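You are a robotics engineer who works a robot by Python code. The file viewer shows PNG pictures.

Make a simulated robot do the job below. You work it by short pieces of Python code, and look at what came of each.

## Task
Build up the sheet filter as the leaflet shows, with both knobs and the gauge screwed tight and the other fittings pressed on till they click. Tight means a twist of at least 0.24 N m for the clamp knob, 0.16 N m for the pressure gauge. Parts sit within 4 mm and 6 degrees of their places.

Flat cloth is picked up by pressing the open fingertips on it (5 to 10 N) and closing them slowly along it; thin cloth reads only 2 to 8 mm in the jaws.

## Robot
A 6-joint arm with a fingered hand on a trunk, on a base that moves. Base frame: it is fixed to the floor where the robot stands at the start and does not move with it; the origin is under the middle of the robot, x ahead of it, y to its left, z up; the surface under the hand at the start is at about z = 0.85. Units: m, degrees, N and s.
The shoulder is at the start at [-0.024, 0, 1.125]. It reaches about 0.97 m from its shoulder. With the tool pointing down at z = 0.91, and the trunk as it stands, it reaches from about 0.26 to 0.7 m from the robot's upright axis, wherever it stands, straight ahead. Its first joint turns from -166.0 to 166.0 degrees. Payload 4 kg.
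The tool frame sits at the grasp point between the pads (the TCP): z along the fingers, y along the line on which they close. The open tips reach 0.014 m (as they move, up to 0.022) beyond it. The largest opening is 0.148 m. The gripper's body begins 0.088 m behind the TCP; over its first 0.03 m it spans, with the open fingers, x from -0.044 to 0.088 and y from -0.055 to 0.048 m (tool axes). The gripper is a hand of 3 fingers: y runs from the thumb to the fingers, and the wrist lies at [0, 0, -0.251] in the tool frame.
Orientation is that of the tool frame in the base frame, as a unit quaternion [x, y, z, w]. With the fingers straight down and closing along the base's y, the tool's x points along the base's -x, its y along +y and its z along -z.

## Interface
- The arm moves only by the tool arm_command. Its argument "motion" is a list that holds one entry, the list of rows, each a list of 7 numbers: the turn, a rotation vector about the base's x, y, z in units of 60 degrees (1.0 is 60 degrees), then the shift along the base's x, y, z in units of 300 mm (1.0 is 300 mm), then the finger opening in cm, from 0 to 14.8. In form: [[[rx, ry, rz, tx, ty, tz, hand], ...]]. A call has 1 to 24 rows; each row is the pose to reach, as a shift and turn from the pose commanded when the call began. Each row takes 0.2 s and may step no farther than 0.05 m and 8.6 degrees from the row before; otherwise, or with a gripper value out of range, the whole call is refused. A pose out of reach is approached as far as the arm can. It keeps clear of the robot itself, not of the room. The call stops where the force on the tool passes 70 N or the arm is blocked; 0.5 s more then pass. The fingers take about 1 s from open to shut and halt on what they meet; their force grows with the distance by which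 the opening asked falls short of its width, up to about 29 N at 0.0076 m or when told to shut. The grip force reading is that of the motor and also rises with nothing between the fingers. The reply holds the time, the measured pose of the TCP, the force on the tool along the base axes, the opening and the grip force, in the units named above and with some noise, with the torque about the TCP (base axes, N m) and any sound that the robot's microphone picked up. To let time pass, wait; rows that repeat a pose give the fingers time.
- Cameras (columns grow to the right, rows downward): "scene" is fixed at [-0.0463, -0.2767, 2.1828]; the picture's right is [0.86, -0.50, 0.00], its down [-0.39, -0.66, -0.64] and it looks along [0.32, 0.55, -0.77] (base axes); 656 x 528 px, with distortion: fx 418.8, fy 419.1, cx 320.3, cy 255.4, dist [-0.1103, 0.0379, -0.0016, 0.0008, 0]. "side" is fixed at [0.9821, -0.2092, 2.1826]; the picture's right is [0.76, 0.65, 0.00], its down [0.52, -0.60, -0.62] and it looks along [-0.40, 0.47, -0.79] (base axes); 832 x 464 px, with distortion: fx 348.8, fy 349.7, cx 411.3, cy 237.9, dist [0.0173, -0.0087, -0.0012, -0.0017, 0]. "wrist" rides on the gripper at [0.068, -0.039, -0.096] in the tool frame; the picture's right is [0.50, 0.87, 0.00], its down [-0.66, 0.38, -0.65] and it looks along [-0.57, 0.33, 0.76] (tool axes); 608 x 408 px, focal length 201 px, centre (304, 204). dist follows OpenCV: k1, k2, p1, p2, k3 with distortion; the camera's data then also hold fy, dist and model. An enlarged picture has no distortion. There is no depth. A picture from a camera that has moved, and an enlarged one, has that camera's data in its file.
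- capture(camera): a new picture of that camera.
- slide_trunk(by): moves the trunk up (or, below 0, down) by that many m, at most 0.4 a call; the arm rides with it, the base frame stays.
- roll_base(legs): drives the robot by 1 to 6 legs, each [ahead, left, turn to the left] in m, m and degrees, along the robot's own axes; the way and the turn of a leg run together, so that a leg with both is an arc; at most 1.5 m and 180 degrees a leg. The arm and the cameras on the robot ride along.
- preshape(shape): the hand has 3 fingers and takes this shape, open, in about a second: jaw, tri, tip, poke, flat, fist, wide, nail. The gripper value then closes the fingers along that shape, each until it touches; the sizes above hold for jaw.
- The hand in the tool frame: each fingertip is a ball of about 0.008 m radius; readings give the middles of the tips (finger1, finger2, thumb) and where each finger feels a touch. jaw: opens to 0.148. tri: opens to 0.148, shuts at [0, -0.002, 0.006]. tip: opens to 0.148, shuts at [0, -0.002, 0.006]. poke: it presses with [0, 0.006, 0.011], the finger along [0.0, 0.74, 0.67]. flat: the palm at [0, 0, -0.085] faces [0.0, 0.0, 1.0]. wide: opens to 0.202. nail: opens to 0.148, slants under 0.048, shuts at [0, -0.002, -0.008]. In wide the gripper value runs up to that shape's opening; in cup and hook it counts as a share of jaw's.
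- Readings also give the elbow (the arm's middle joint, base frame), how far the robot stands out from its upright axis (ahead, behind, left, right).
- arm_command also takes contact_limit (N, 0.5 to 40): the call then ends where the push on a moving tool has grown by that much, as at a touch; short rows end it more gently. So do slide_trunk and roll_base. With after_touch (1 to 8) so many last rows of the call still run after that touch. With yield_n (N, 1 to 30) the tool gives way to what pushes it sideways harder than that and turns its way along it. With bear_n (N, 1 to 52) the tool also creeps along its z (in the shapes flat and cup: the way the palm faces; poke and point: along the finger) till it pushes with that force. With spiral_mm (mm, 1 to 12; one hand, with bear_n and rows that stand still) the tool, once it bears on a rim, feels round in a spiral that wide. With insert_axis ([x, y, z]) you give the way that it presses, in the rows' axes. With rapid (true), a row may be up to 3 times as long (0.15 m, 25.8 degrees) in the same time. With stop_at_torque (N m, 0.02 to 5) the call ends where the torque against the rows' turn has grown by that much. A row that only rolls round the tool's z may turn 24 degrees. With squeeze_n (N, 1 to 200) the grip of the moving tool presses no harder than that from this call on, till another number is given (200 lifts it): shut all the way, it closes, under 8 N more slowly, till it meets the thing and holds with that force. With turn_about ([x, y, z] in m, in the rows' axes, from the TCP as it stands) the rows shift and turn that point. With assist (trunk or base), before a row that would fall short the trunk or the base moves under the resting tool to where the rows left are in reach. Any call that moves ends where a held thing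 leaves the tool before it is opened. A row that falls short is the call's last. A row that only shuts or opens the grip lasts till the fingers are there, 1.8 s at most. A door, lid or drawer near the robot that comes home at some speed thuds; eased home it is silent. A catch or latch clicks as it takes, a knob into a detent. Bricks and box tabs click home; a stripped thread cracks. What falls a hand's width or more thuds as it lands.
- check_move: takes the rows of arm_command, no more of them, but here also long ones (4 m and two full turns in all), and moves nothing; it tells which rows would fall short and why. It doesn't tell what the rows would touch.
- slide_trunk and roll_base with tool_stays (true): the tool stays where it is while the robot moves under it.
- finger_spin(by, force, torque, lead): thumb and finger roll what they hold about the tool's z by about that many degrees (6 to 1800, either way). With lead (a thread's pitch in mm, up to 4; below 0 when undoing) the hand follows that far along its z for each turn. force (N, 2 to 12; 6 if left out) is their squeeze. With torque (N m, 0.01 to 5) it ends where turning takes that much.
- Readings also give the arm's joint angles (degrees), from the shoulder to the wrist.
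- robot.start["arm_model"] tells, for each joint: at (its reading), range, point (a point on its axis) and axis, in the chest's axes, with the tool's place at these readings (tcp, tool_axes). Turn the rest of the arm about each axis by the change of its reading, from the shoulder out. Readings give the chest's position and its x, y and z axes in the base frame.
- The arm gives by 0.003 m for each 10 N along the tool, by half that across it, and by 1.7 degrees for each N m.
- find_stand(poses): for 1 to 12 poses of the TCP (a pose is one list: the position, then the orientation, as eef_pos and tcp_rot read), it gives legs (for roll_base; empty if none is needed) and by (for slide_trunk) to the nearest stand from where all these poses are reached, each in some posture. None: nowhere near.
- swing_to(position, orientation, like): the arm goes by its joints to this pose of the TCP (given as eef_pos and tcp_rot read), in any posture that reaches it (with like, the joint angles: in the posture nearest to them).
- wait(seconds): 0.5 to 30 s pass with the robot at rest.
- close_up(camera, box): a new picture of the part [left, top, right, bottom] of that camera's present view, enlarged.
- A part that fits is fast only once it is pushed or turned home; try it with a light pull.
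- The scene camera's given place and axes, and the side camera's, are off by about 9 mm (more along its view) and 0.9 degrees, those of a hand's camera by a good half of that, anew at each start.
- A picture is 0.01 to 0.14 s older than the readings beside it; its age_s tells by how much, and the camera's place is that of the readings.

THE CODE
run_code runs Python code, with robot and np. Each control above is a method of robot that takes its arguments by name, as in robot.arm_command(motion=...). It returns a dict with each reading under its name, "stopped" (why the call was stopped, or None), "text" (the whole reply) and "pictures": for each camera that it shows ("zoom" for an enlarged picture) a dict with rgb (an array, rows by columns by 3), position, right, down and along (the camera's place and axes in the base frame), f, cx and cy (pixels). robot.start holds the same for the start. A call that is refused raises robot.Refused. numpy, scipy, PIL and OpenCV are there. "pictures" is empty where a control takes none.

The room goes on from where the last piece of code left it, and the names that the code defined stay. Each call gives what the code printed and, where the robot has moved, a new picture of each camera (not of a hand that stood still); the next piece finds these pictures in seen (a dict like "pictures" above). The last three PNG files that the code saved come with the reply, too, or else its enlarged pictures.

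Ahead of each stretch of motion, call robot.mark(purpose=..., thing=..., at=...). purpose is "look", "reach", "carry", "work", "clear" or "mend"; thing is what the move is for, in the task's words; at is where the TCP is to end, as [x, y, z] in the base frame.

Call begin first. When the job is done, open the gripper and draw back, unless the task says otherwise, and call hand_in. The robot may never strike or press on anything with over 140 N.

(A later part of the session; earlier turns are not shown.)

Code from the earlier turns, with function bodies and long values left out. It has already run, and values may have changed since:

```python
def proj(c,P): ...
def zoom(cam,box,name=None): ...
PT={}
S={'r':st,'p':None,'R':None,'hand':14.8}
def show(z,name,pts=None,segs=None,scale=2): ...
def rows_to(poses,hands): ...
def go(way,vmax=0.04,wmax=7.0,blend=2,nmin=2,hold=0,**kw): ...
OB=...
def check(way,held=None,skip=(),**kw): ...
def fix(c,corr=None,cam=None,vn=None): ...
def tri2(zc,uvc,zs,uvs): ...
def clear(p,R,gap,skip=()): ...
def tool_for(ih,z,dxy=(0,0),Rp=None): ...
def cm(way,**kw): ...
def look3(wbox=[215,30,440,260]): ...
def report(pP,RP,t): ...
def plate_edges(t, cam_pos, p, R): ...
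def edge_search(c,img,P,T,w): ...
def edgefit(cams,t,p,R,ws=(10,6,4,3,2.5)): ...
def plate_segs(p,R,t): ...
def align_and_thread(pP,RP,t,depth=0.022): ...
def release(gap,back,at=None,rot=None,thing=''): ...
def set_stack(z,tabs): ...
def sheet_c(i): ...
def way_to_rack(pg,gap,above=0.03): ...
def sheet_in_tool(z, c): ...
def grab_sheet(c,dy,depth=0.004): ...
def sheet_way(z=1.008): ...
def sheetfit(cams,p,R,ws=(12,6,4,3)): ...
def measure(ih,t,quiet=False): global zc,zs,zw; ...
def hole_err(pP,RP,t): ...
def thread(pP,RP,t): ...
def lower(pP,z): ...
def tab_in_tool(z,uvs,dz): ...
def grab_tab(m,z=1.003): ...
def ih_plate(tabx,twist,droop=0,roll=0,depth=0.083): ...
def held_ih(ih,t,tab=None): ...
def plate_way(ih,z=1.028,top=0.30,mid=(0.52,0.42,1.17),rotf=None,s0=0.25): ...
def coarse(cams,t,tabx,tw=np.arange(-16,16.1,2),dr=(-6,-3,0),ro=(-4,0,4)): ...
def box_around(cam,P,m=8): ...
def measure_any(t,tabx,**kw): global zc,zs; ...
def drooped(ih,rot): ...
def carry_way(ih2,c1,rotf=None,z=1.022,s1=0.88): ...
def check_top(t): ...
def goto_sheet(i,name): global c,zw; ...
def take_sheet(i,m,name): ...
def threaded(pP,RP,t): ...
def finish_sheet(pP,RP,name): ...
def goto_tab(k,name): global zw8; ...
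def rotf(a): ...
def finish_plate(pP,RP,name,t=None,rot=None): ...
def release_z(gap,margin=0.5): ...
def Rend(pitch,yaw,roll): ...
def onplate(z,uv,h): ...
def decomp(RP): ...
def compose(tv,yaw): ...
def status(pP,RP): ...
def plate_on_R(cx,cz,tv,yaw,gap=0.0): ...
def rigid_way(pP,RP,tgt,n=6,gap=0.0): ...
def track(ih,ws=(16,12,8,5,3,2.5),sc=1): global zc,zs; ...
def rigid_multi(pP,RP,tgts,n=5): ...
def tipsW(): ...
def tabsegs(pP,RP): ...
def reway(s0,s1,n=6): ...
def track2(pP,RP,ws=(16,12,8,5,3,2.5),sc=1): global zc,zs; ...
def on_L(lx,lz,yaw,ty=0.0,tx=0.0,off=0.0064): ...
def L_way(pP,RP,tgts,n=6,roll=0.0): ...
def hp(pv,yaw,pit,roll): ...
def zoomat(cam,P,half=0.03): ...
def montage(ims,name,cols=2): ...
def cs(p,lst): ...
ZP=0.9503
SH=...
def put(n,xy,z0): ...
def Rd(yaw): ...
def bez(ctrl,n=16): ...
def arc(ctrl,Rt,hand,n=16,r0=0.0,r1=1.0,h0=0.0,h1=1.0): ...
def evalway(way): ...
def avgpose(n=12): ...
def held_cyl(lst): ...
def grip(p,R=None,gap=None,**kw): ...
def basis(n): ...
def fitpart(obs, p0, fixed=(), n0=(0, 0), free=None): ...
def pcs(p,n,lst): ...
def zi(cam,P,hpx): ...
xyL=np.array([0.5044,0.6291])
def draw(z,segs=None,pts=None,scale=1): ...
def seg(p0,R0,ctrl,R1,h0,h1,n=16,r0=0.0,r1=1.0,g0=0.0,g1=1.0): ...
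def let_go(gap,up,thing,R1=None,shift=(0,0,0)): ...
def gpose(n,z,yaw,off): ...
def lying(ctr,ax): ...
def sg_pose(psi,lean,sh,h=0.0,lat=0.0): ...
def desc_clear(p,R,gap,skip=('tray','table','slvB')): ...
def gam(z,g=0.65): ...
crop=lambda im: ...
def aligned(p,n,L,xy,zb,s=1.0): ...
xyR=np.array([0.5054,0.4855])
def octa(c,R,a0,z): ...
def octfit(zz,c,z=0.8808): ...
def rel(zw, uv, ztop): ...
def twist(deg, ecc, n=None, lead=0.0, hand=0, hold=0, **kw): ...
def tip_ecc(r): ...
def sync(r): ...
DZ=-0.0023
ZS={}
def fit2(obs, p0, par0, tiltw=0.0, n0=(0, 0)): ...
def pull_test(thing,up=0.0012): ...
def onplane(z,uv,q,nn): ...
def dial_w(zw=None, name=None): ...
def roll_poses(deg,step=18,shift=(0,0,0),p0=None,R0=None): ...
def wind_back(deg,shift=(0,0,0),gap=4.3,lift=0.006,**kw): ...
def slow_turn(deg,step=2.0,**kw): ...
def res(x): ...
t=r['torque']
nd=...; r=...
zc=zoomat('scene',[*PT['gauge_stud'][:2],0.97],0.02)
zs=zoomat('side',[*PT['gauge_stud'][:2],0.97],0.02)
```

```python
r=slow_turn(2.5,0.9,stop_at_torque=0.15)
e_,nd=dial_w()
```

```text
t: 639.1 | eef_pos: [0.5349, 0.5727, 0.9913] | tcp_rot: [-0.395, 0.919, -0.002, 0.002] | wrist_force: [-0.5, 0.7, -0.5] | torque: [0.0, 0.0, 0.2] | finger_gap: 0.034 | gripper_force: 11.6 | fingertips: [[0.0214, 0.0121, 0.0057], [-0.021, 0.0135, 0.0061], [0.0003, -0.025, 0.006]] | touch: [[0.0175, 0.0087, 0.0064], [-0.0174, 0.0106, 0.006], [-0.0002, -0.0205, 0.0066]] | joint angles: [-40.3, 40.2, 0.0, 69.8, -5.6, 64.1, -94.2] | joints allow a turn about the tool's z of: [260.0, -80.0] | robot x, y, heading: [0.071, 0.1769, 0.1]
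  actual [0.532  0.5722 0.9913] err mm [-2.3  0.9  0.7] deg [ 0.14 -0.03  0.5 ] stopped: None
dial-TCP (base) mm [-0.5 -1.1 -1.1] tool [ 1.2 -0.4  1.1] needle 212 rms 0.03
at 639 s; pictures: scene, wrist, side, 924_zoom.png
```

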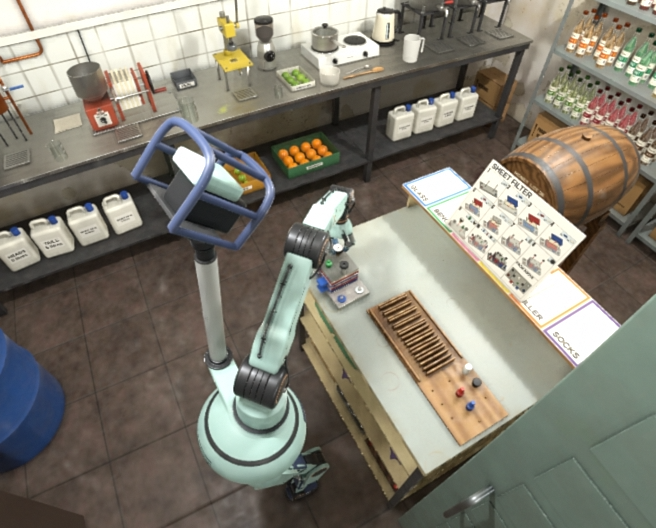

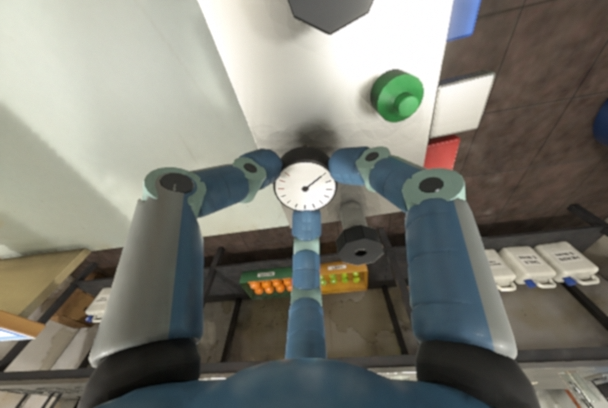

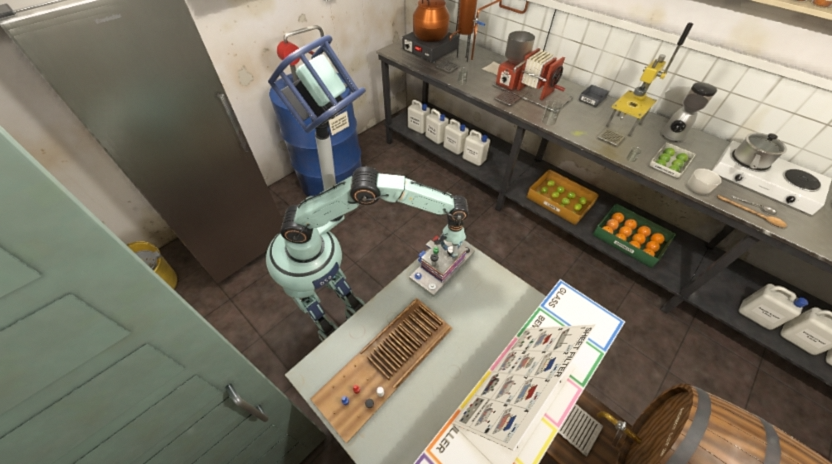

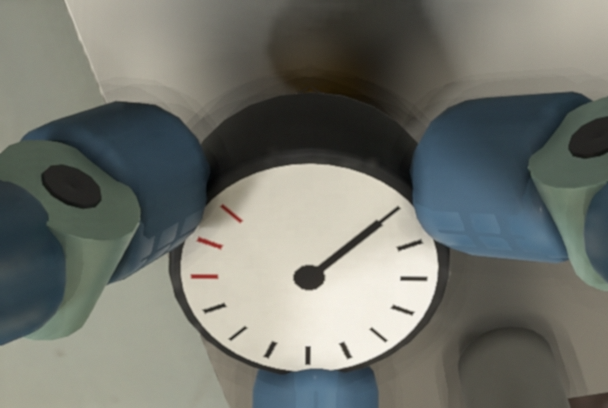

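```python
c=robot.capture(camera='side');print(c['text'][:600]);print(c.keys())
q=robot.check_move(motion=[[[0,0,0,0,0,0,0]]]);print(q['text'][:900])
```

```text
taken
dict_keys(['stopped', 'text', 'taken', 'pictures'])
every row is in reach
fingertips at the last pose, as now bent (base frame): [[0.511, 0.565, 0.984], [0.54, 0.596, 0.984], [0.552, 0.554, 0.984]]
at 639 s; pictures: scene, wrist, side
```

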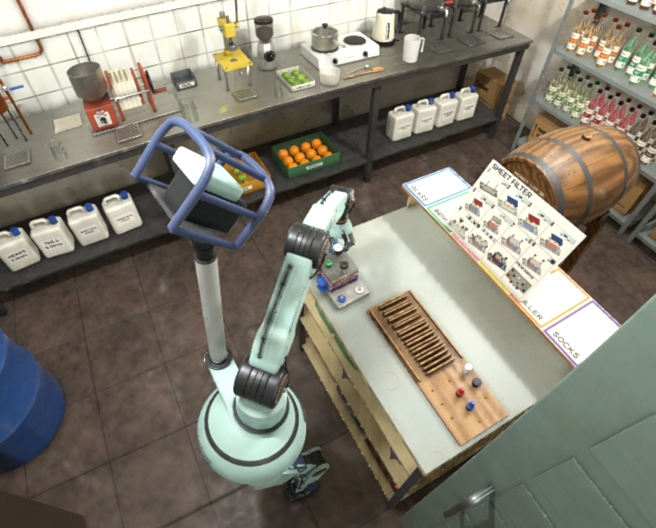

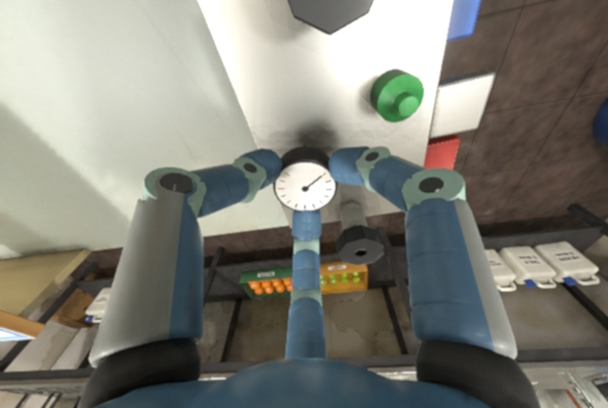

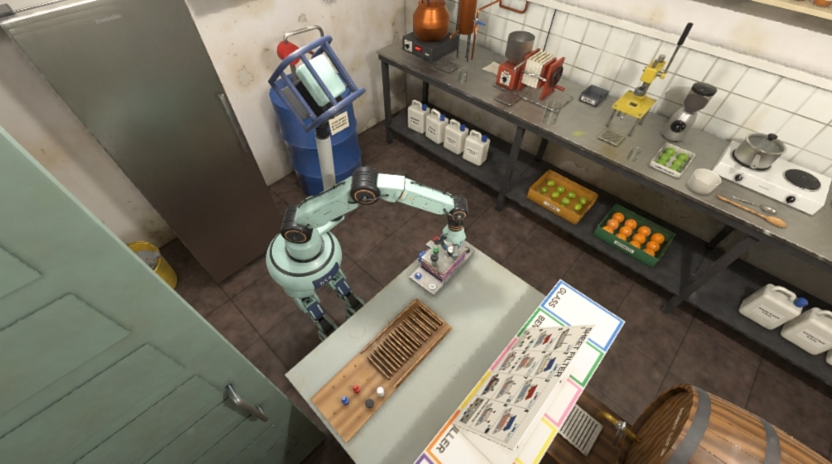

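```python
r=slow_turn(4.5,1.2,stop_at_torque=0.09)
e_,nd=dial_w()
```

```text
t: 640.2 | eef_pos: [0.5349, 0.5725, 0.9913] | tcp_rot: [-0.36, 0.933, 0.0, 0.002] | wrist_force: [-1.8, 0.9, 0.3] | torque: [0.01, 0.01, 0.31] | finger_gap: 0.034 | gripper_force: 11.9 | fingertips: [[0.0214, 0.0121, 0.0057], [-0.021, 0.0135, 0.0061], [0.0003, -0.025, 0.006]] | touch: [[0.017, 0.0083, 0.0054], [-0.0165, 0.0102, 0.0057], [0.0008, -0.0189, 0.0054]] | joint angles: [-40.2, 40.2, 0.0, 69.9, -5.6, 64.0, -89.7] | joints allow a turn about the tool's z of: [260.0, -80.0] | robot x, y, heading: [0.0709, 0.1769, 0.1]
  actual [0.5337 0.5714 0.9895] err mm [-0.6  0.  -1.1] deg [ 0.1  -0.04  0.48] stopped: None
dial-TCP (base) mm [-0.6 -0.9 -1.1] tool [ 1.1 -0.3  1.1] needle 207 rms 0.03
at 640 s; pictures: scene, wrist, side, 931_zoom.png
```

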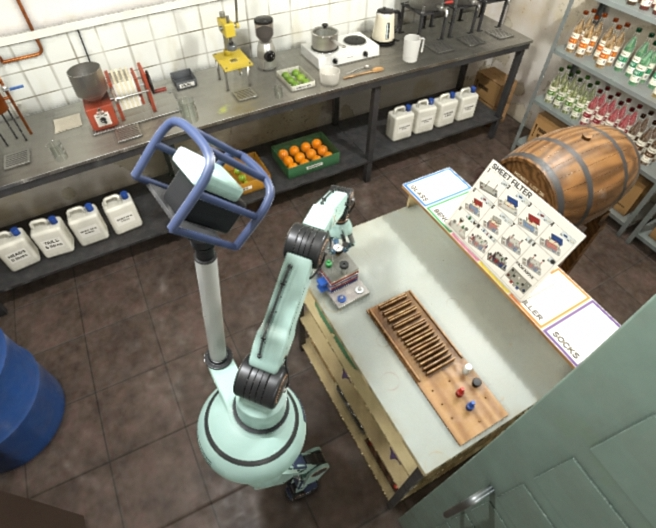

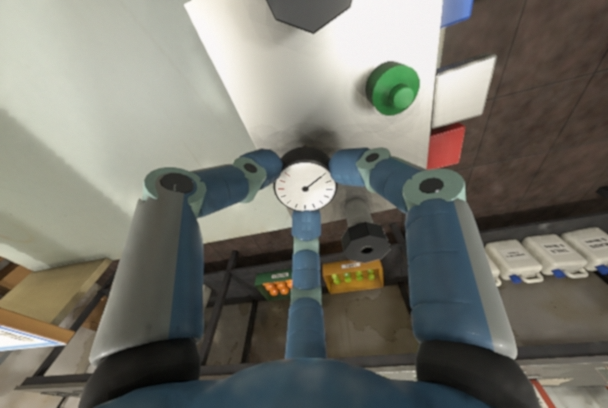

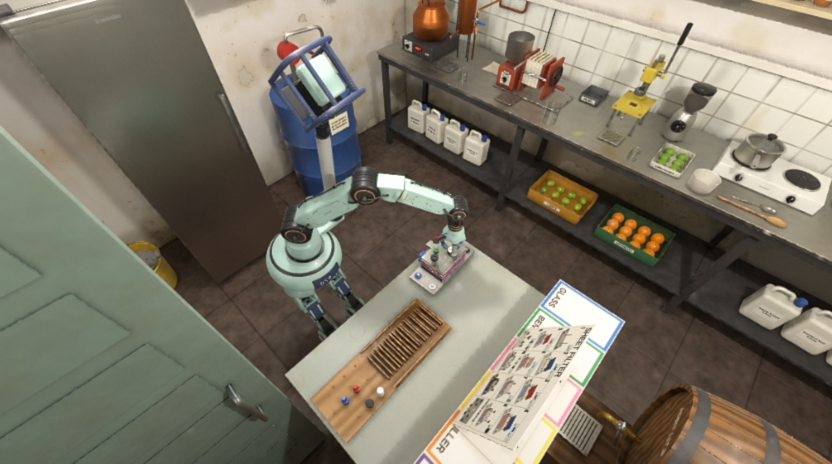

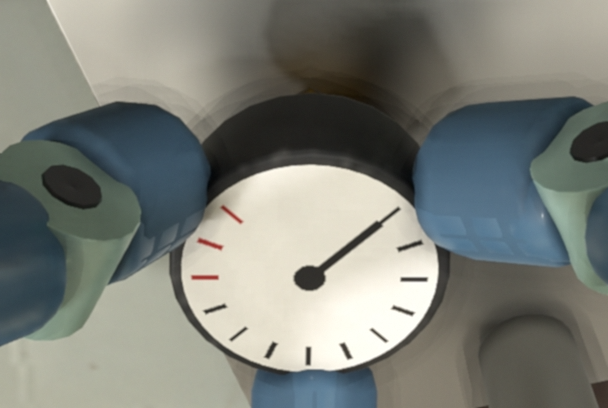

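```python
SH['gauge']=[(0.020,0.022,0.038),(0.011,0,0.022)]
put('gauge',(0.533,0.5702),ZP)
ZC=0.8778
def far_check(p,R):
    way=[(np.array([p[0],p[1],1.06]),R,3.0),(np.array(p),R,3.0)]
    rows=rows_to([(w[0],w[1]) for w in way],[3.0,3.0])
    return robot.check_move(motion=[rows])['text'].split('\nfingertips')[0][:330]
for n,z,yws in [('blue_stud',ZC+0.016,(-15,-5,5)),('red_stud',ZC+0.016,(-64,-54,-44,66)),('blk_stud',ZC+0.024,(-75,-65,-55,55)),('white_stud',ZC+0.037,(-4,6,16))]:
    p=np.array([*PT[n][:2],z])
    for yw in yws:
        print(n,yw,[min(clear(p+[0,0,dz],Rd(yw),g,skip=('base','table'))[0] for dz in (0,0.01,0.02,0.03,0.05,0.08)) for g in (2.2,3.2)])
    print('   ',far_check(p,Rd(yws[1])))
```

```text
blue_stud -15 [(3.8, 'knobB'), (3.8, 'knobB')]
blue_stud -5 [(2.8, 'knobB'), (2.8, 'knobB')]
blue_stud 5 [(-1.1, 'knobB'), (-1.7, 'knobB')]
    every row is in reach
red_stud -64 [(-1.4, 'knobA'), (-1.9, 'knobA')]
red_stud -54 [(2.2, 'knobA'), (2.2, 'knobA')]
red_stud -44 [(3.2, 'knobA'), (3.2, 'knobA')]
red_stud 66 [(2.2, 'knobA'), (2.2, 'knobA')]
    every row is in reach
blk_stud -75 [(3.3, 'knobA'), (3.3, 'knobA')]
blk_stud -65 [(2.4, 'knobA'), (2.4, 'knobA')]
blk_stud -55 [(-1.7, 'knobA'), (-2.2, 'knobA')]
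blk_stud 55 [(2.4, 'gauge'), (2.4, 'gauge')]
    would fall short: row 1 (row 1: the arm is stretched; short by 0.009 m and 5.0 degrees; another posture of the arm reaches the last pose; with assist the robot looks for a place from which the rows are in reach)
white_stud -4 [(-0.9, 'knobB'), (-1.4, 'knobB')]
white_stud 6 [(7.7, 'knobB'), (7.5, 'knobB')]
white_stud 16 [(5.3, 'stack'), (5.3, 'stack')]
    every row is in reach
at 640 s; pictures: scene, wrist, side
```

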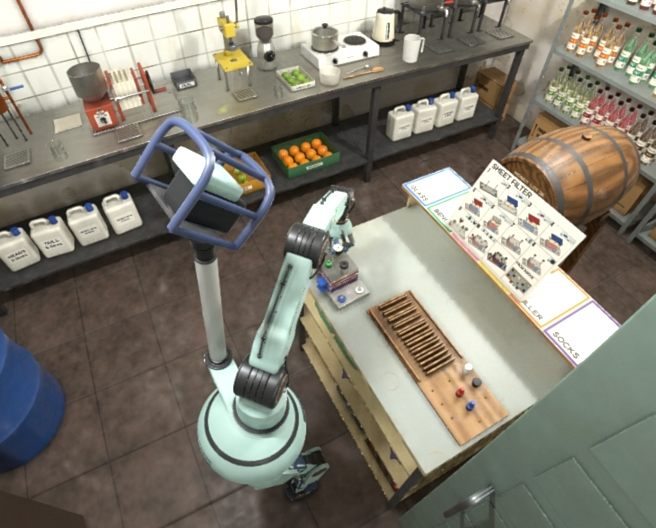

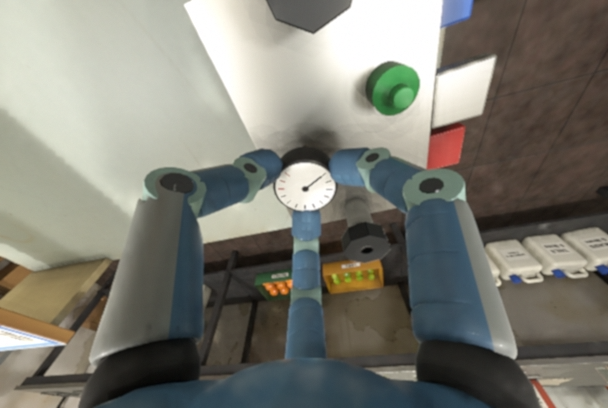

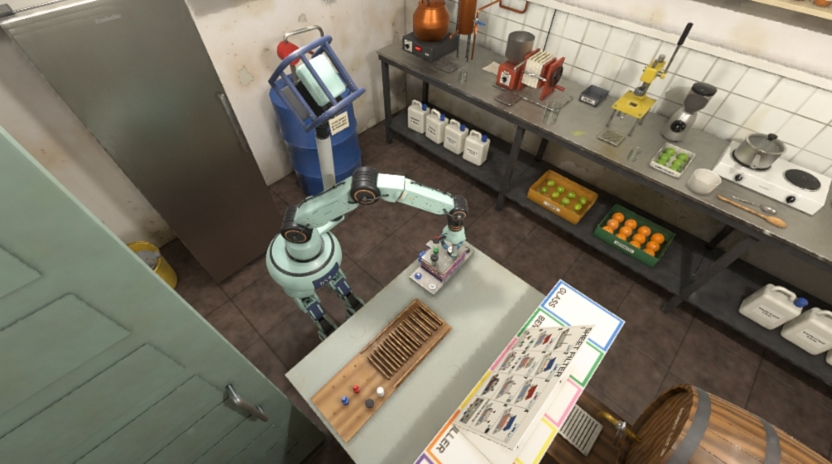

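```python
zc=zoomat('scene',PT['blue']-[0,0,0.02],0.022);zs=zoomat('side',PT['blue']-[0,0,0.02],0.022)
sg=cs(PT['blue'],[(0.9077,0.012),(0.8777,0.0236),(0.861,0.0236)])
montage([draw(gam(z),sg) for z in (zc,zs)],'m.png')
r=let_go(4.5,0.026,'pressure gauge')
pg,Rg=gpose('blue',0.8782,-11,0)
print(desc_clear(pg,Rg,3.9,skip=('blue','tray','table')))
p0=S['p'].copy();R0=S['R'];ph=pg+[0,0,0.036]
way=seg(p0,R0,[p0+[0,-0.02,0.085],[0.55,0.25,1.11],ph+[0,0.0,0.15],ph],Rg,4.5,4.0,r0=0.15,r1=0.9,g0=0.25,g1=0.85)
check(way,vmax=0.045);ok=cm(way,vmax=0.045)
```

```text
(19.2, 'red')
rows 19 ikerr 0.0 qend [  29.   46.    0.   70.    4.   57. -110.] max dq [5. 5. 0. 5. 1. 2. 3.] min|q6| 57.0
   [(('hand', 'blue'), np.float64(12.9), 18), (('hand', 'gauge'), np.float64(21.6), 0), (('hand', 'red'), np.float64(24.9), 18), (('hand', 'knobA'), np.float64(30.4), 0), (('hand', 'tray'), np.float64(39.2), 18), (('hand', 'green'), np.float64(42.3), 0)]
every row is in reach
at 643 s; pictures: scene, wrist, side, m.png
```

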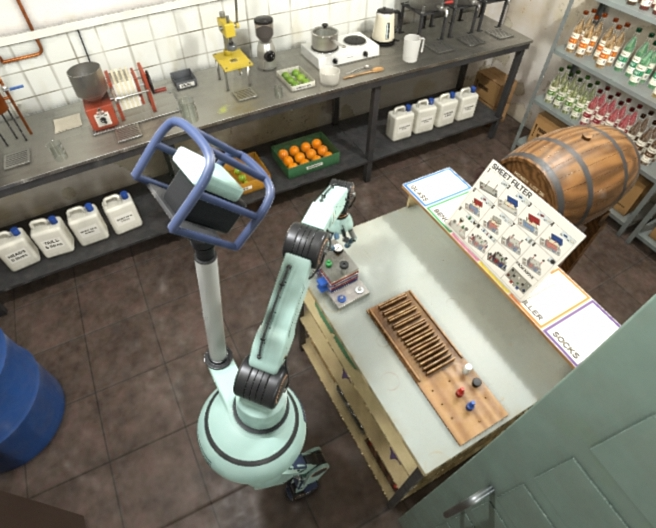

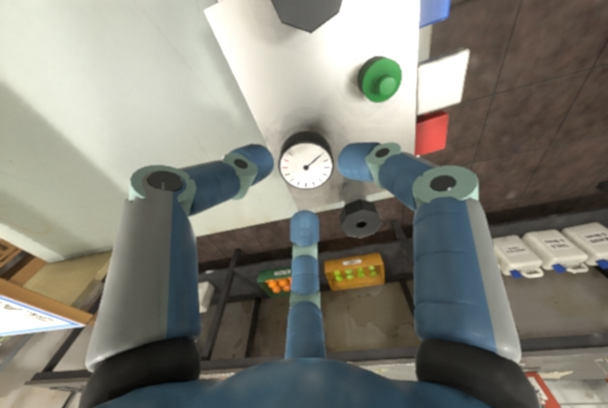

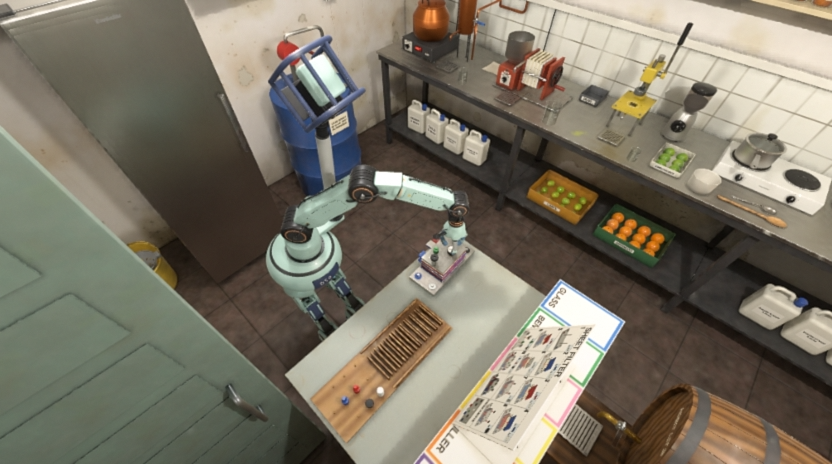

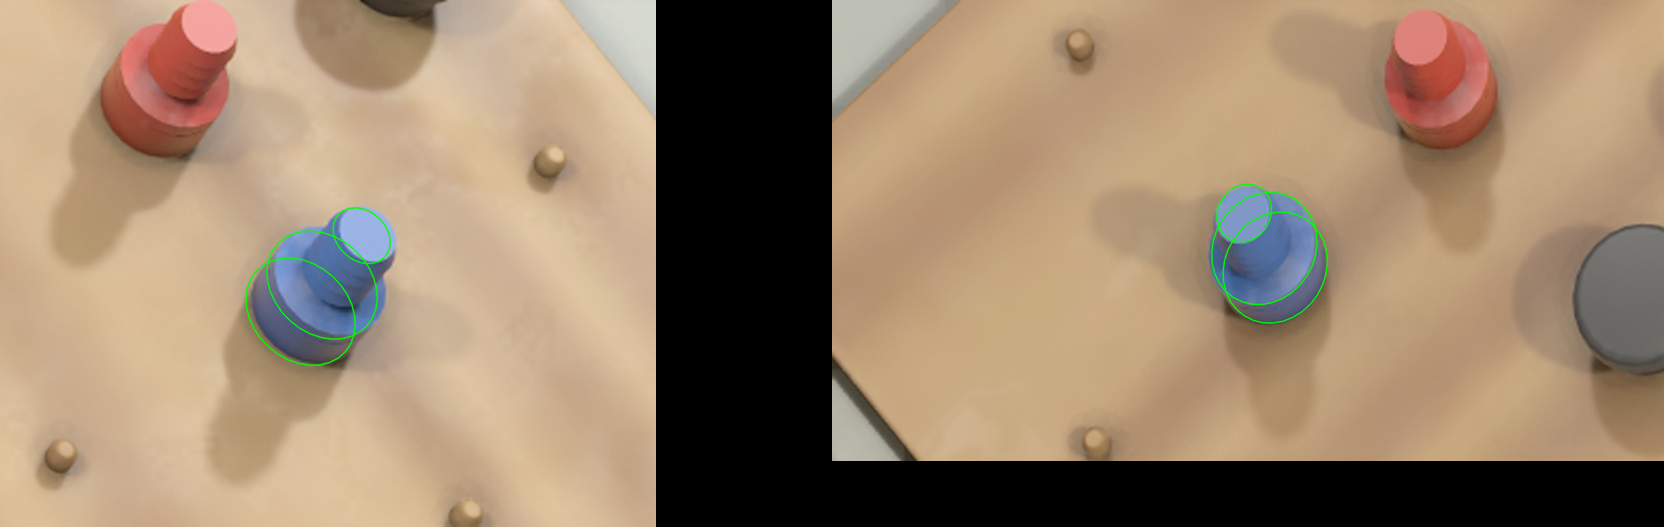

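```python
robot.mark(purpose='reach',thing='blue nozzle',at=[float(a) for a in pg])
r=go(way,vmax=0.045)
zw=zoom('wrist',[234,105,374,199])
show(zw,'w.png',segs=cs(PT['blue'],[(0.9077+DZ,0.012),(0.879+DZ,0.0236),(0.861+DZ,0.0236)]))
ims=[]
for n,cam in (('blk_stud','scene'),('red_stud','side')):
    z=zoomat(cam,PT[n]-[0,0,0.004],0.028)
    for zz in (ZS[n,cam],z):
        im=draw(gam(zz),scale=2);h,w=im.shape[:2];ims.append(im[h//2-330:h//2+170,w//2-250:w//2+300])
montage(ims,'m.png',cols=2)
```

```text
t: 646.8 | eef_pos: [0.6015, -0.1248, 0.9133] | tcp_rot: [0.096, 0.995, 0.001, -0.001] | wrist_force: [-0.2, -0.2, -0.4] | torque: [0.01, -0.01, -0.05] | finger_gap: 0.0401 | gripper_force: 0.0 | fingertips: [[0.0243, 0.0139, 0.0054], [-0.0246, 0.0135, 0.0061], [-0.001, -0.0276, 0.0059]] | joint angles: [29.2, 46.0, 0.0, 70.7, 4.4, 56.8, -110.2] | joints allow a turn about the tool's z of: [280.0, -60.0] | robot x, y, heading: [0.071, 0.1769, 0.1]
  actual [ 0.6011 -0.1253  0.9137] err mm [-1.9 -1.1 -0.5] deg [ 0.04  0.09 -0.1 ] stopped: None
at 647 s; pictures: scene, wrist, side, w.png, m.png
```

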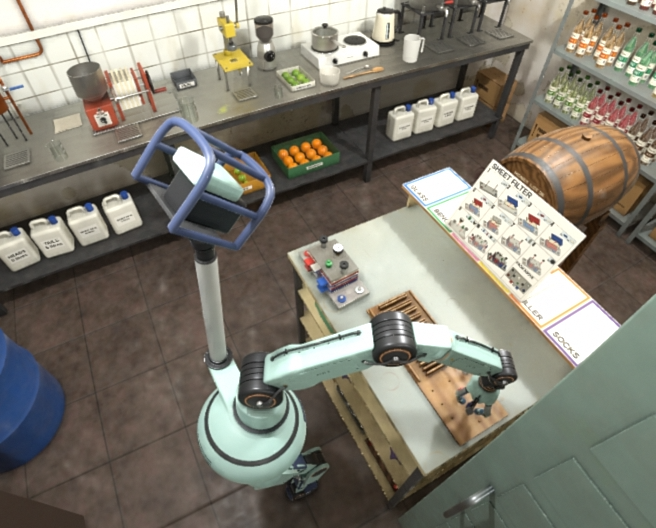

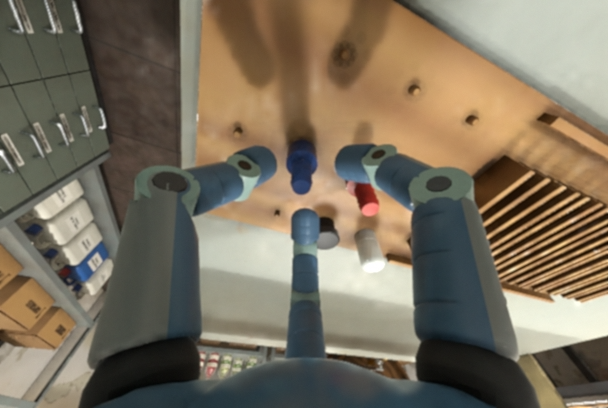

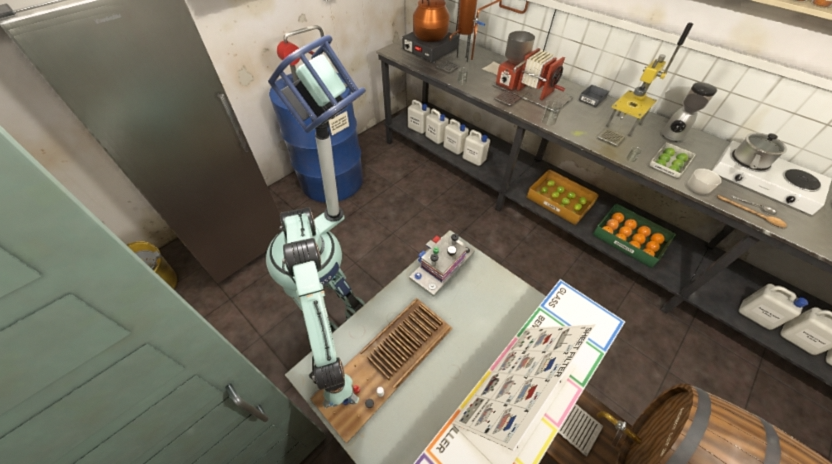

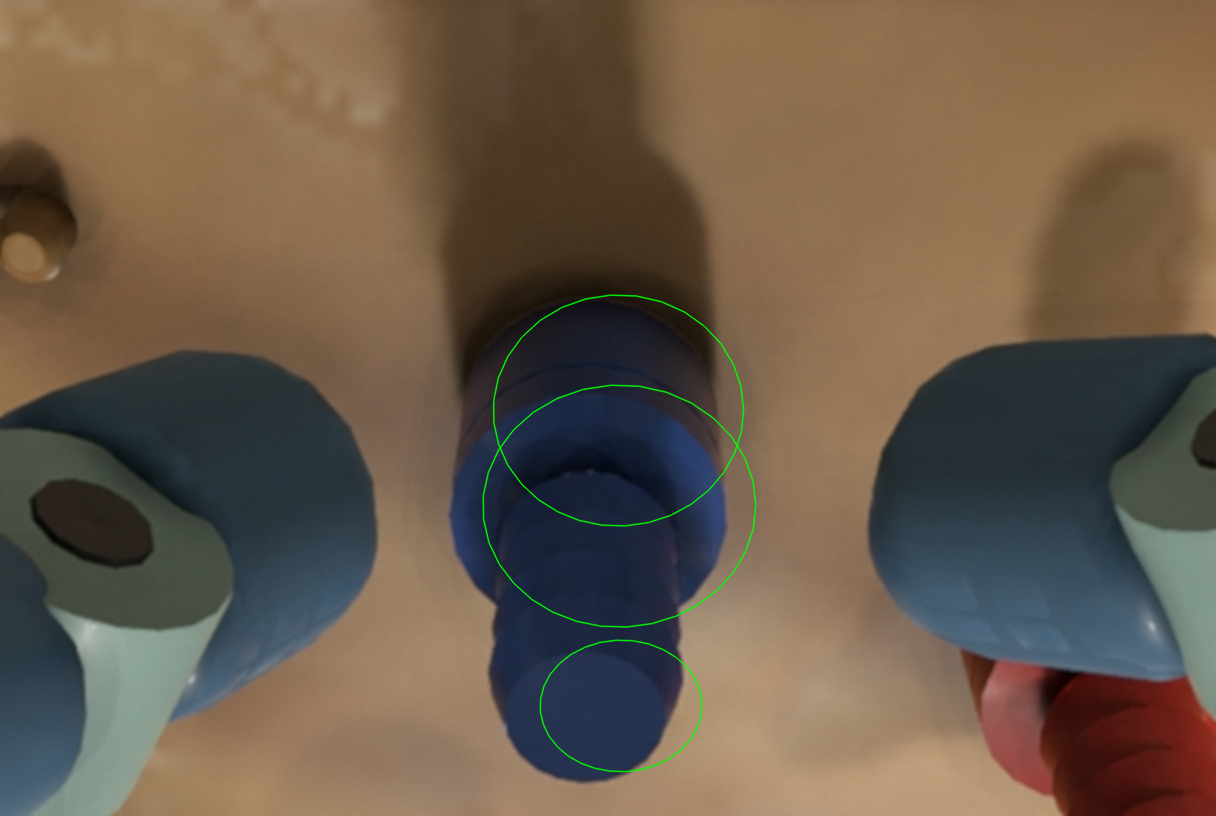

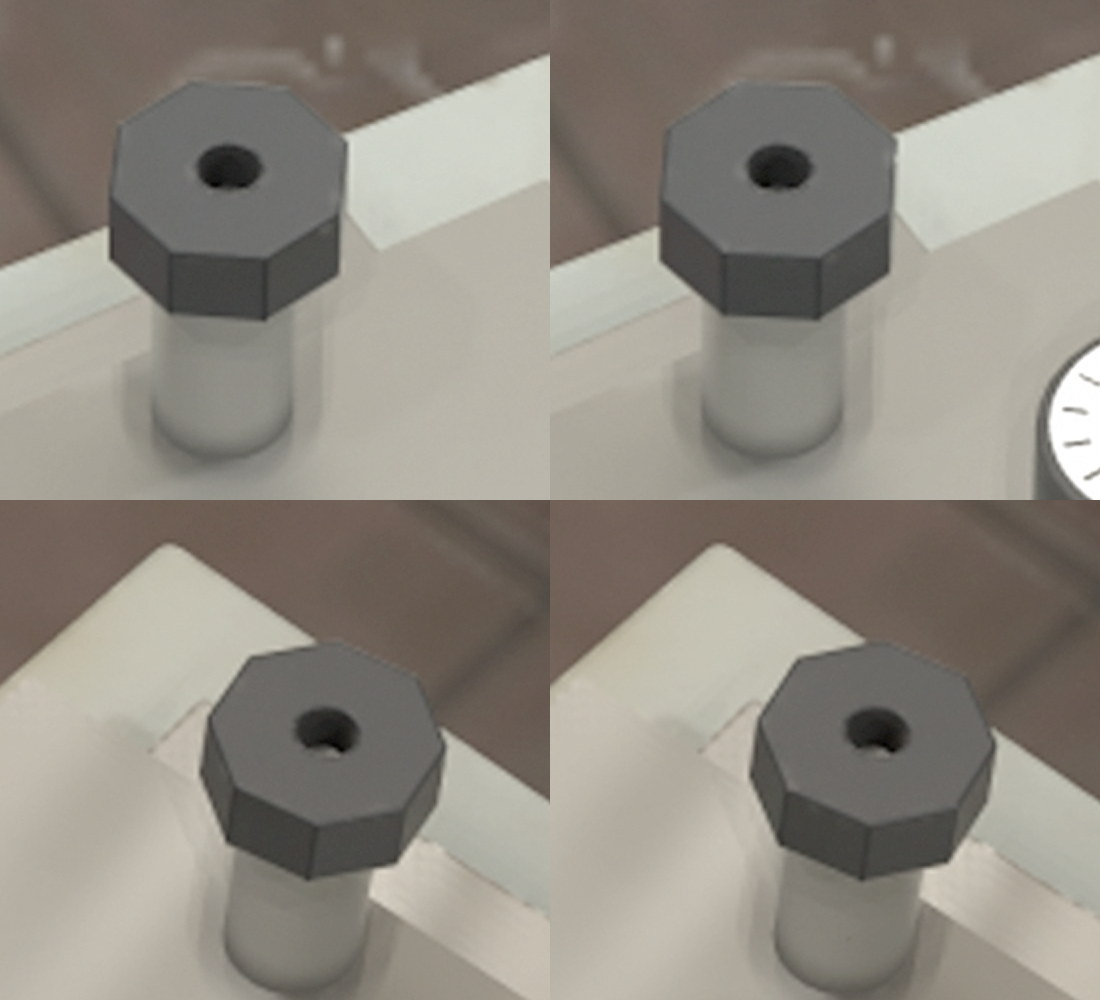

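```python
from scipy.ndimage import map_coordinates, gaussian_filter
def knob_angle(z,xy,ztop=0.999,a0=None,name=None):
    # fit an octagon to the edges of the knob's top face
    c=fix(z);g=gaussian_filter(z['rgb'].astype(float).mean(2),0.8)
    def score(x):
        tot=0
        for k in range(8):
            a=np.radians(x[2]+45*k);b=a+np.pi/4;m=(a+b)/2
            A=np.array([x[0]+x[3]*np.cos(a),x[1]+x[3]*np.sin(a),ztop]);B=np.array([x[0]+x[3]*np.cos(b),x[1]+x[3]*np.sin(b),ztop])
            P=A+np.linspace(0.08,0.92,16)[:,None]*(B-A);nn=np.array([np.cos(m),np.sin(m),0])*0.0004
            u1=proj(c,P+nn);u0=proj(c,P-nn)
            d=map_coordinates(g,[u1[:,1],u1[:,0]],order=3,prefilter=False)-map_coordinates(g,[u0[:,1],u0[:,0]],order=3,prefilter=False)
            tot+=np.sqrt(abs(d.mean())+1)
        return -tot
    from scipy.optimize import minimize
    best=None
    for a in (np.arange(0,45,7.5) if a0 is None else [a0]):
        s=minimize(lambda y:score([xy[0]+y[0]*1e-3,xy[1]+y[1]*1e-3,y[2]*3,y[3]*1e-3]),[0,0,a/3,16.3],method='Nelder-Mead',options=dict(initial_simplex=np.array([0,0,a/3,16.3])+np.r_[np.zeros((1,4)),np.eye(4)*0.5],xatol=1e-3,fatol=1e-4))
        if best is None or s.fun<best.fun: best=s
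    y=best.x;return round(y[2]*3%45,2),y[[0,1,3]].round(2),round(best.fun,1)
for nm,xy,keys in (('left',xyL,[('blk_stud','scene'),('red_stud','side')]),('right',xyR,[('green_stud','scene'),('green_stud','side')])):
    for n,cam in keys:
        z=zoomat(cam,PT[n]-[0,0,0.004],0.028)
        print(nm,cam,knob_angle(ZS[n,cam],xy),knob_angle(z,xy))
print(rel(zw,(588,510),0.879+DZ)*1e3,rel(zw,(585,716),0.9077+DZ)*1e3)
show(zw,'w.png')
```

```text
left scene (np.float64(30.99), array([ 0.25, -0.85, 16.68]), np.float64(-33.1)) (np.float64(32.18), array([ 0.24, -0.83, 16.65]), np.float64(-32.5))
left side (np.float64(30.76), array([ 0.17, -0.91, 16.63]), np.float64(-36.0)) (np.float64(33.55), array([ 0.23, -0.42, 16.5 ]), np.float64(-35.9))
right scene (np.float64(33.91), array([-0.09, -0.28, 16.84]), np.float64(-53.7)) (np.float64(33.88), array([-0.09, -0.28, 16.84]), np.float64(-50.6))
right side (np.float64(33.68), array([-0.11, -0.05, 16.66]), np.float64(-50.9)) (np.float64(34.18), array([-0.11, -0.06, 16.66]), np.float64(-44.4))
[  2.632   -1.4362 -37.0028] [ 3.5358 -1.1077 -8.3028]
at 647 s; pictures: w.png
```

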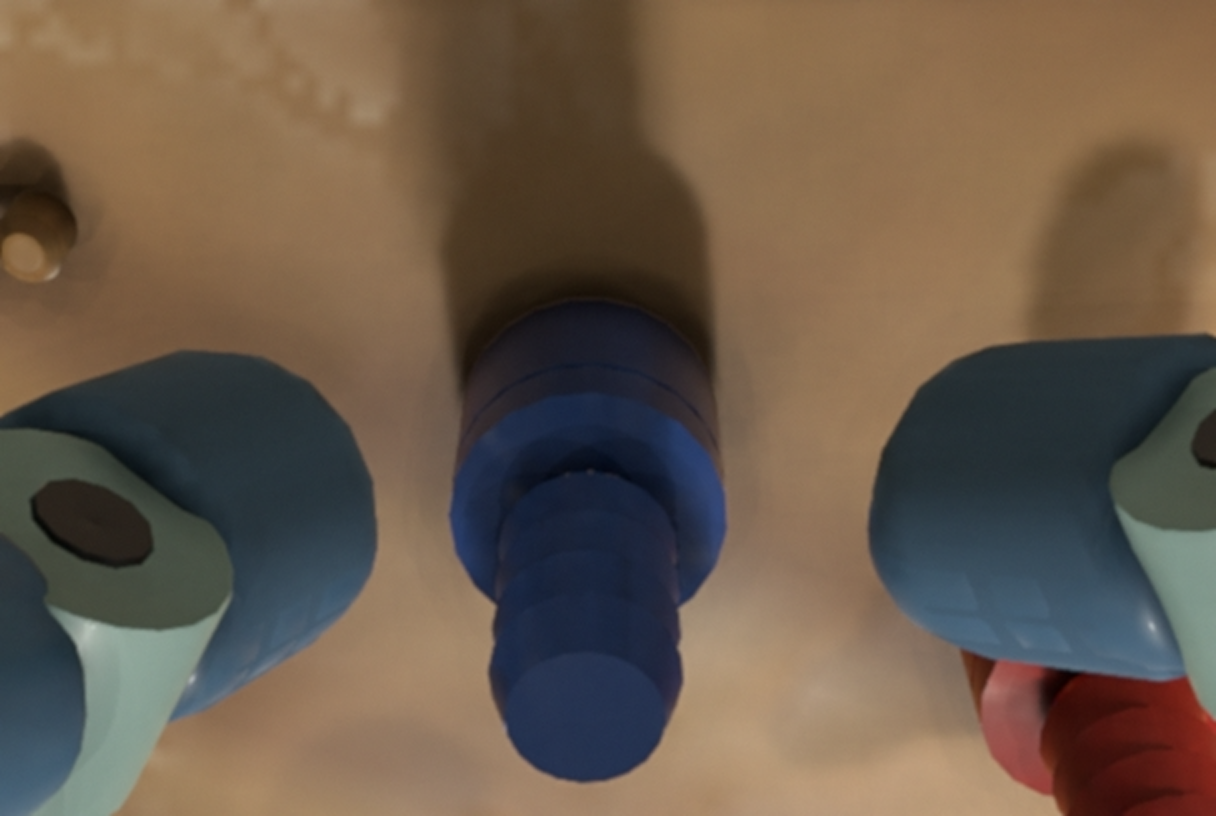

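```python
pg2=S['p']+[0.0026,-0.0012,-0.0355]
r=grip(pg2,gap=3.8,squeeze_n=12)
print(tip_ecc(r))
zw=zoom('wrist',[234,135,374,229]);show(gam(zw),'w.png')
```

```text
t: 649.3 | eef_pos: [0.6054, -0.1243, 0.8774] | tcp_rot: [0.096, 0.995, 0.001, 0.0] | wrist_force: [0.0, -0.4, 0.9] | mean force: [-0.11, 0.24, 0.08] | torque: [0.0, 0.0, -0.02] | finger_gap: 0.021 | gripper_force: 12.0 | fingertips: [[0.0142, 0.0082, 0.0042], [-0.0163, 0.0092, 0.0052], [-0.001, -0.0157, 0.0053]] | touch: [[0.0096, 0.007, 0.0025], [-0.0115, 0.0068, 0.0032], [-0.0021, -0.0093, 0.0042]] | joint angles: [28.8, 49.6, 0.0, 70.0, 4.5, 53.8, -110.2] | joints allow a turn about the tool's z of: [280.0, -60.0] | robot x, y, heading: [0.071, 0.1769, 0.1]
  actual [ 0.6046 -0.1264  0.8785] err mm [-1.  -1.  -0.2] deg [ 0.    0.03 -0.1 ] stopped: None
(array([-0.0013,  0.0012]), np.float64(0.016937666666666667))
at 649 s; pictures: scene, wrist, side, w.png
```

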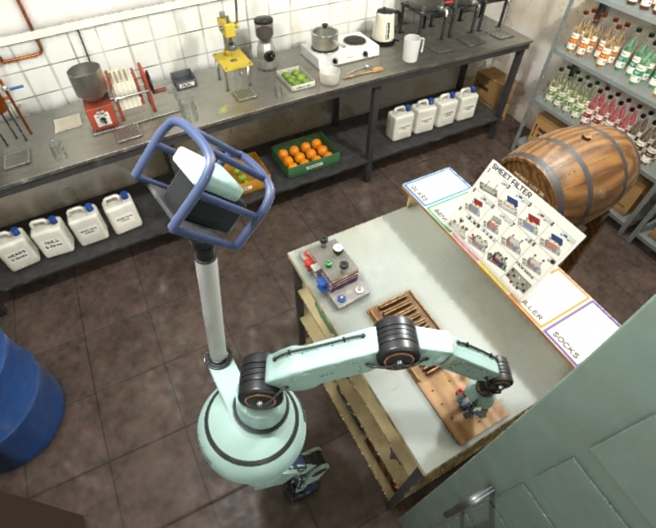

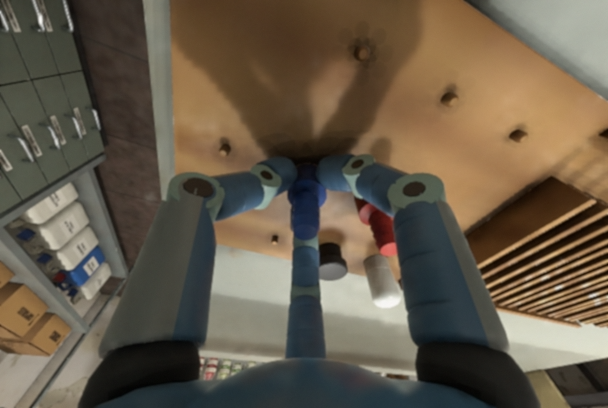

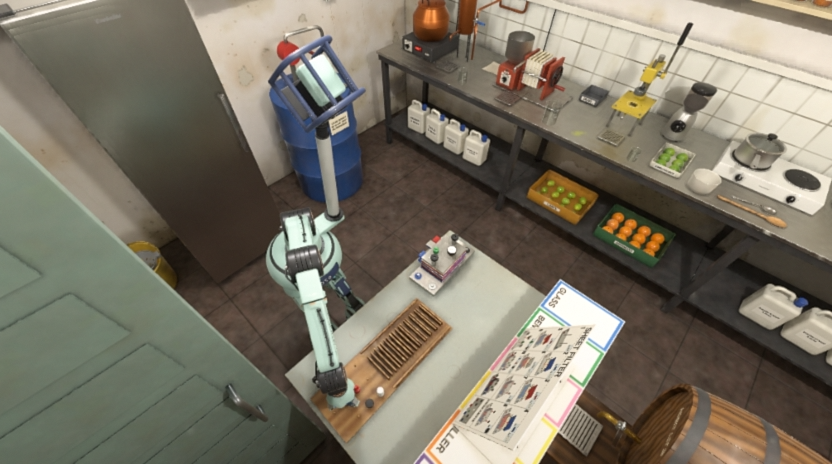

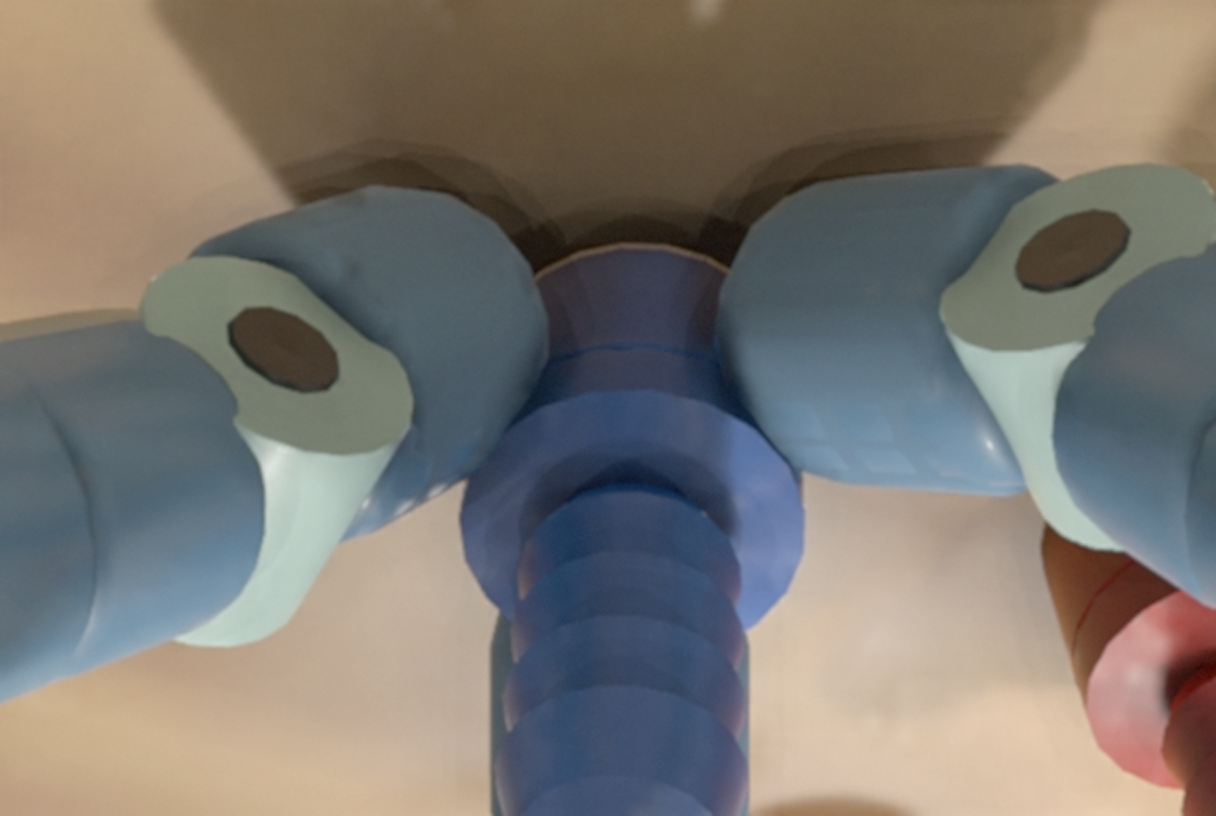

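```python
del OB['blue']
HN=held_cyl([(0.012,-0.001,0.0165),(0.007,-0.031,0)])
def checkh(way,held,gap,**kw):
    h0=S['hand'];S['hand']=gap;check([(p,R,gap) for p,R,h in way],held=held,**kw);S['hand']=h0
p0=S['p'].copy();R0=S['R'];R1=Rd(-11)
ph=np.array([*PT['blue_stud'][:2],0.8898+0.007+0.016])+[-0.0005,-0.002,0]
p1=p0+[0,0,0.022]
way=[(p1,R0,0)]+seg(p1,R0,[p1+[0,0,0.115],[0.49,0.16,1.01],ph+[-0.005,-0.07,0.055],ph],R1,0,0)
checkh(way,HN,2.1,vmax=0.045,skip=('tray','table'));ok=cm(way,vmax=0.045)
```

```text
rows 16 ikerr 0.0 qend [-31.  28.   0. 108.  -6.  38. -43.] max dq [6. 6. 0. 7. 1. 2. 7.] min|q6| 38.0
   [(('hand', 'knobB'), np.float64(9.3), 15), (('hand', 'stack'), np.float64(10.5), 15), (('held', 'red'), np.float64(17.8), 2), (('hand', 'red'), np.float64(19.9), 0), (('held', 'base'), np.float64(21.5), 15), (('hand', 'slvB'), np.float64(21.6), 15)]
every row is in reach
at 649 s; pictures: scene, wrist, side
```

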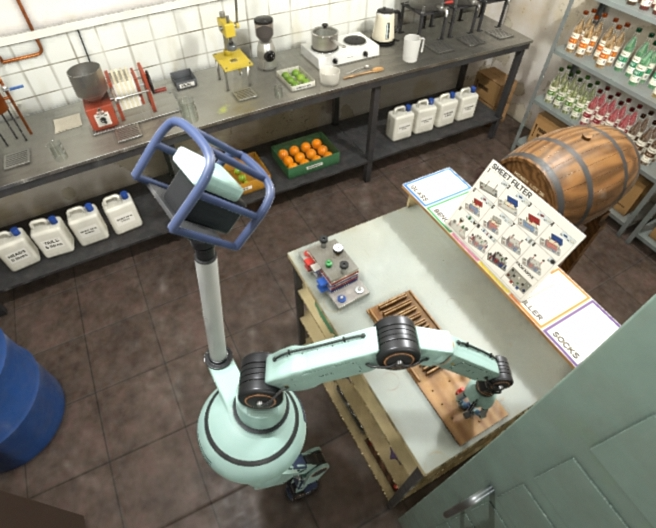

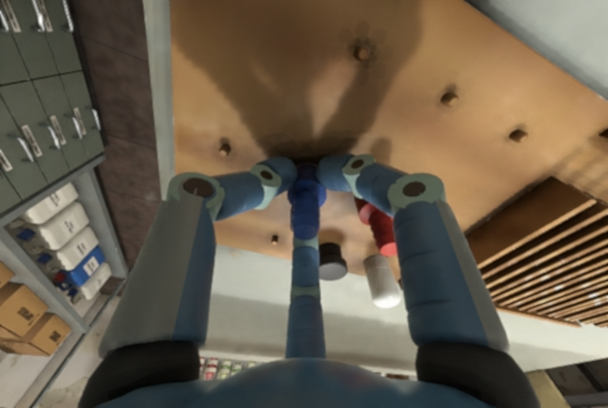

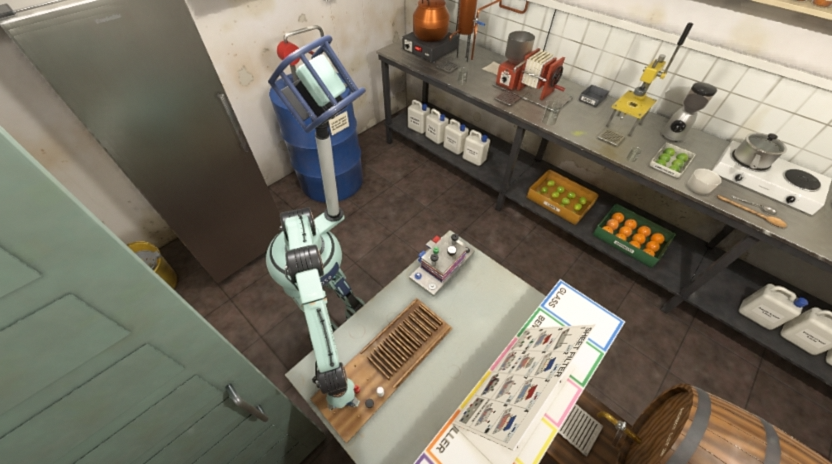

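```python
robot.mark(purpose='carry',thing='blue nozzle',at=[float(a) for a in ph-[0,-0.002,0.019]])
r=go(way,vmax=0.042,hold=1)
print(tip_ecc(r))
zw=zoom('wrist',[234,125,374,219]);show(gam(zw),'w.png',segs=cs(PT['blue_stud'],[(ZC,0.032),(ZC,0.012)]))
zc=zoomat('scene',ph+[0,0,-0.005],0.028);zs=zoomat('side',ph+[0,0,-0.005],0.028)
show(gam(zc),'c.png');show(gam(zs),'s.png')
```

```text
t: 653.2 | eef_pos: [0.4648, 0.4278, 0.9125] | tcp_rot: [0.096, 0.995, 0.0, 0.0] | wrist_force: [0.6, -0.3, -0.1] | torque: [0.0, 0.0, -0.01] | finger_gap: 0.021 | gripper_force: 12.2 | fingertips: [[0.0142, 0.0082, 0.0042], [-0.0163, 0.0092, 0.0052], [-0.001, -0.0157, 0.0053]] | touch: [[0.0089, 0.0057, 0.0037], [-0.0116, 0.0068, 0.0033], [-0.0017, -0.0097, 0.0037]] | joint angles: [-31.5, 28.0, 0.0, 107.8, -6.5, 37.9, -42.4] | joints allow a turn about the tool's z of: [210.0, -130.0] | robot x, y, heading: [0.071, 0.1769, 0.1]
  actual [0.4636 0.4268 0.9116] err mm [-1.5 -0.6 -1.2] deg [-0.05  0.13 -0.14] stopped: None
(array([-0.0013,  0.0012]), np.float64(0.016937666666666667))
at 653 s; pictures: scene, wrist, side, w.png, c.png, s.png
```

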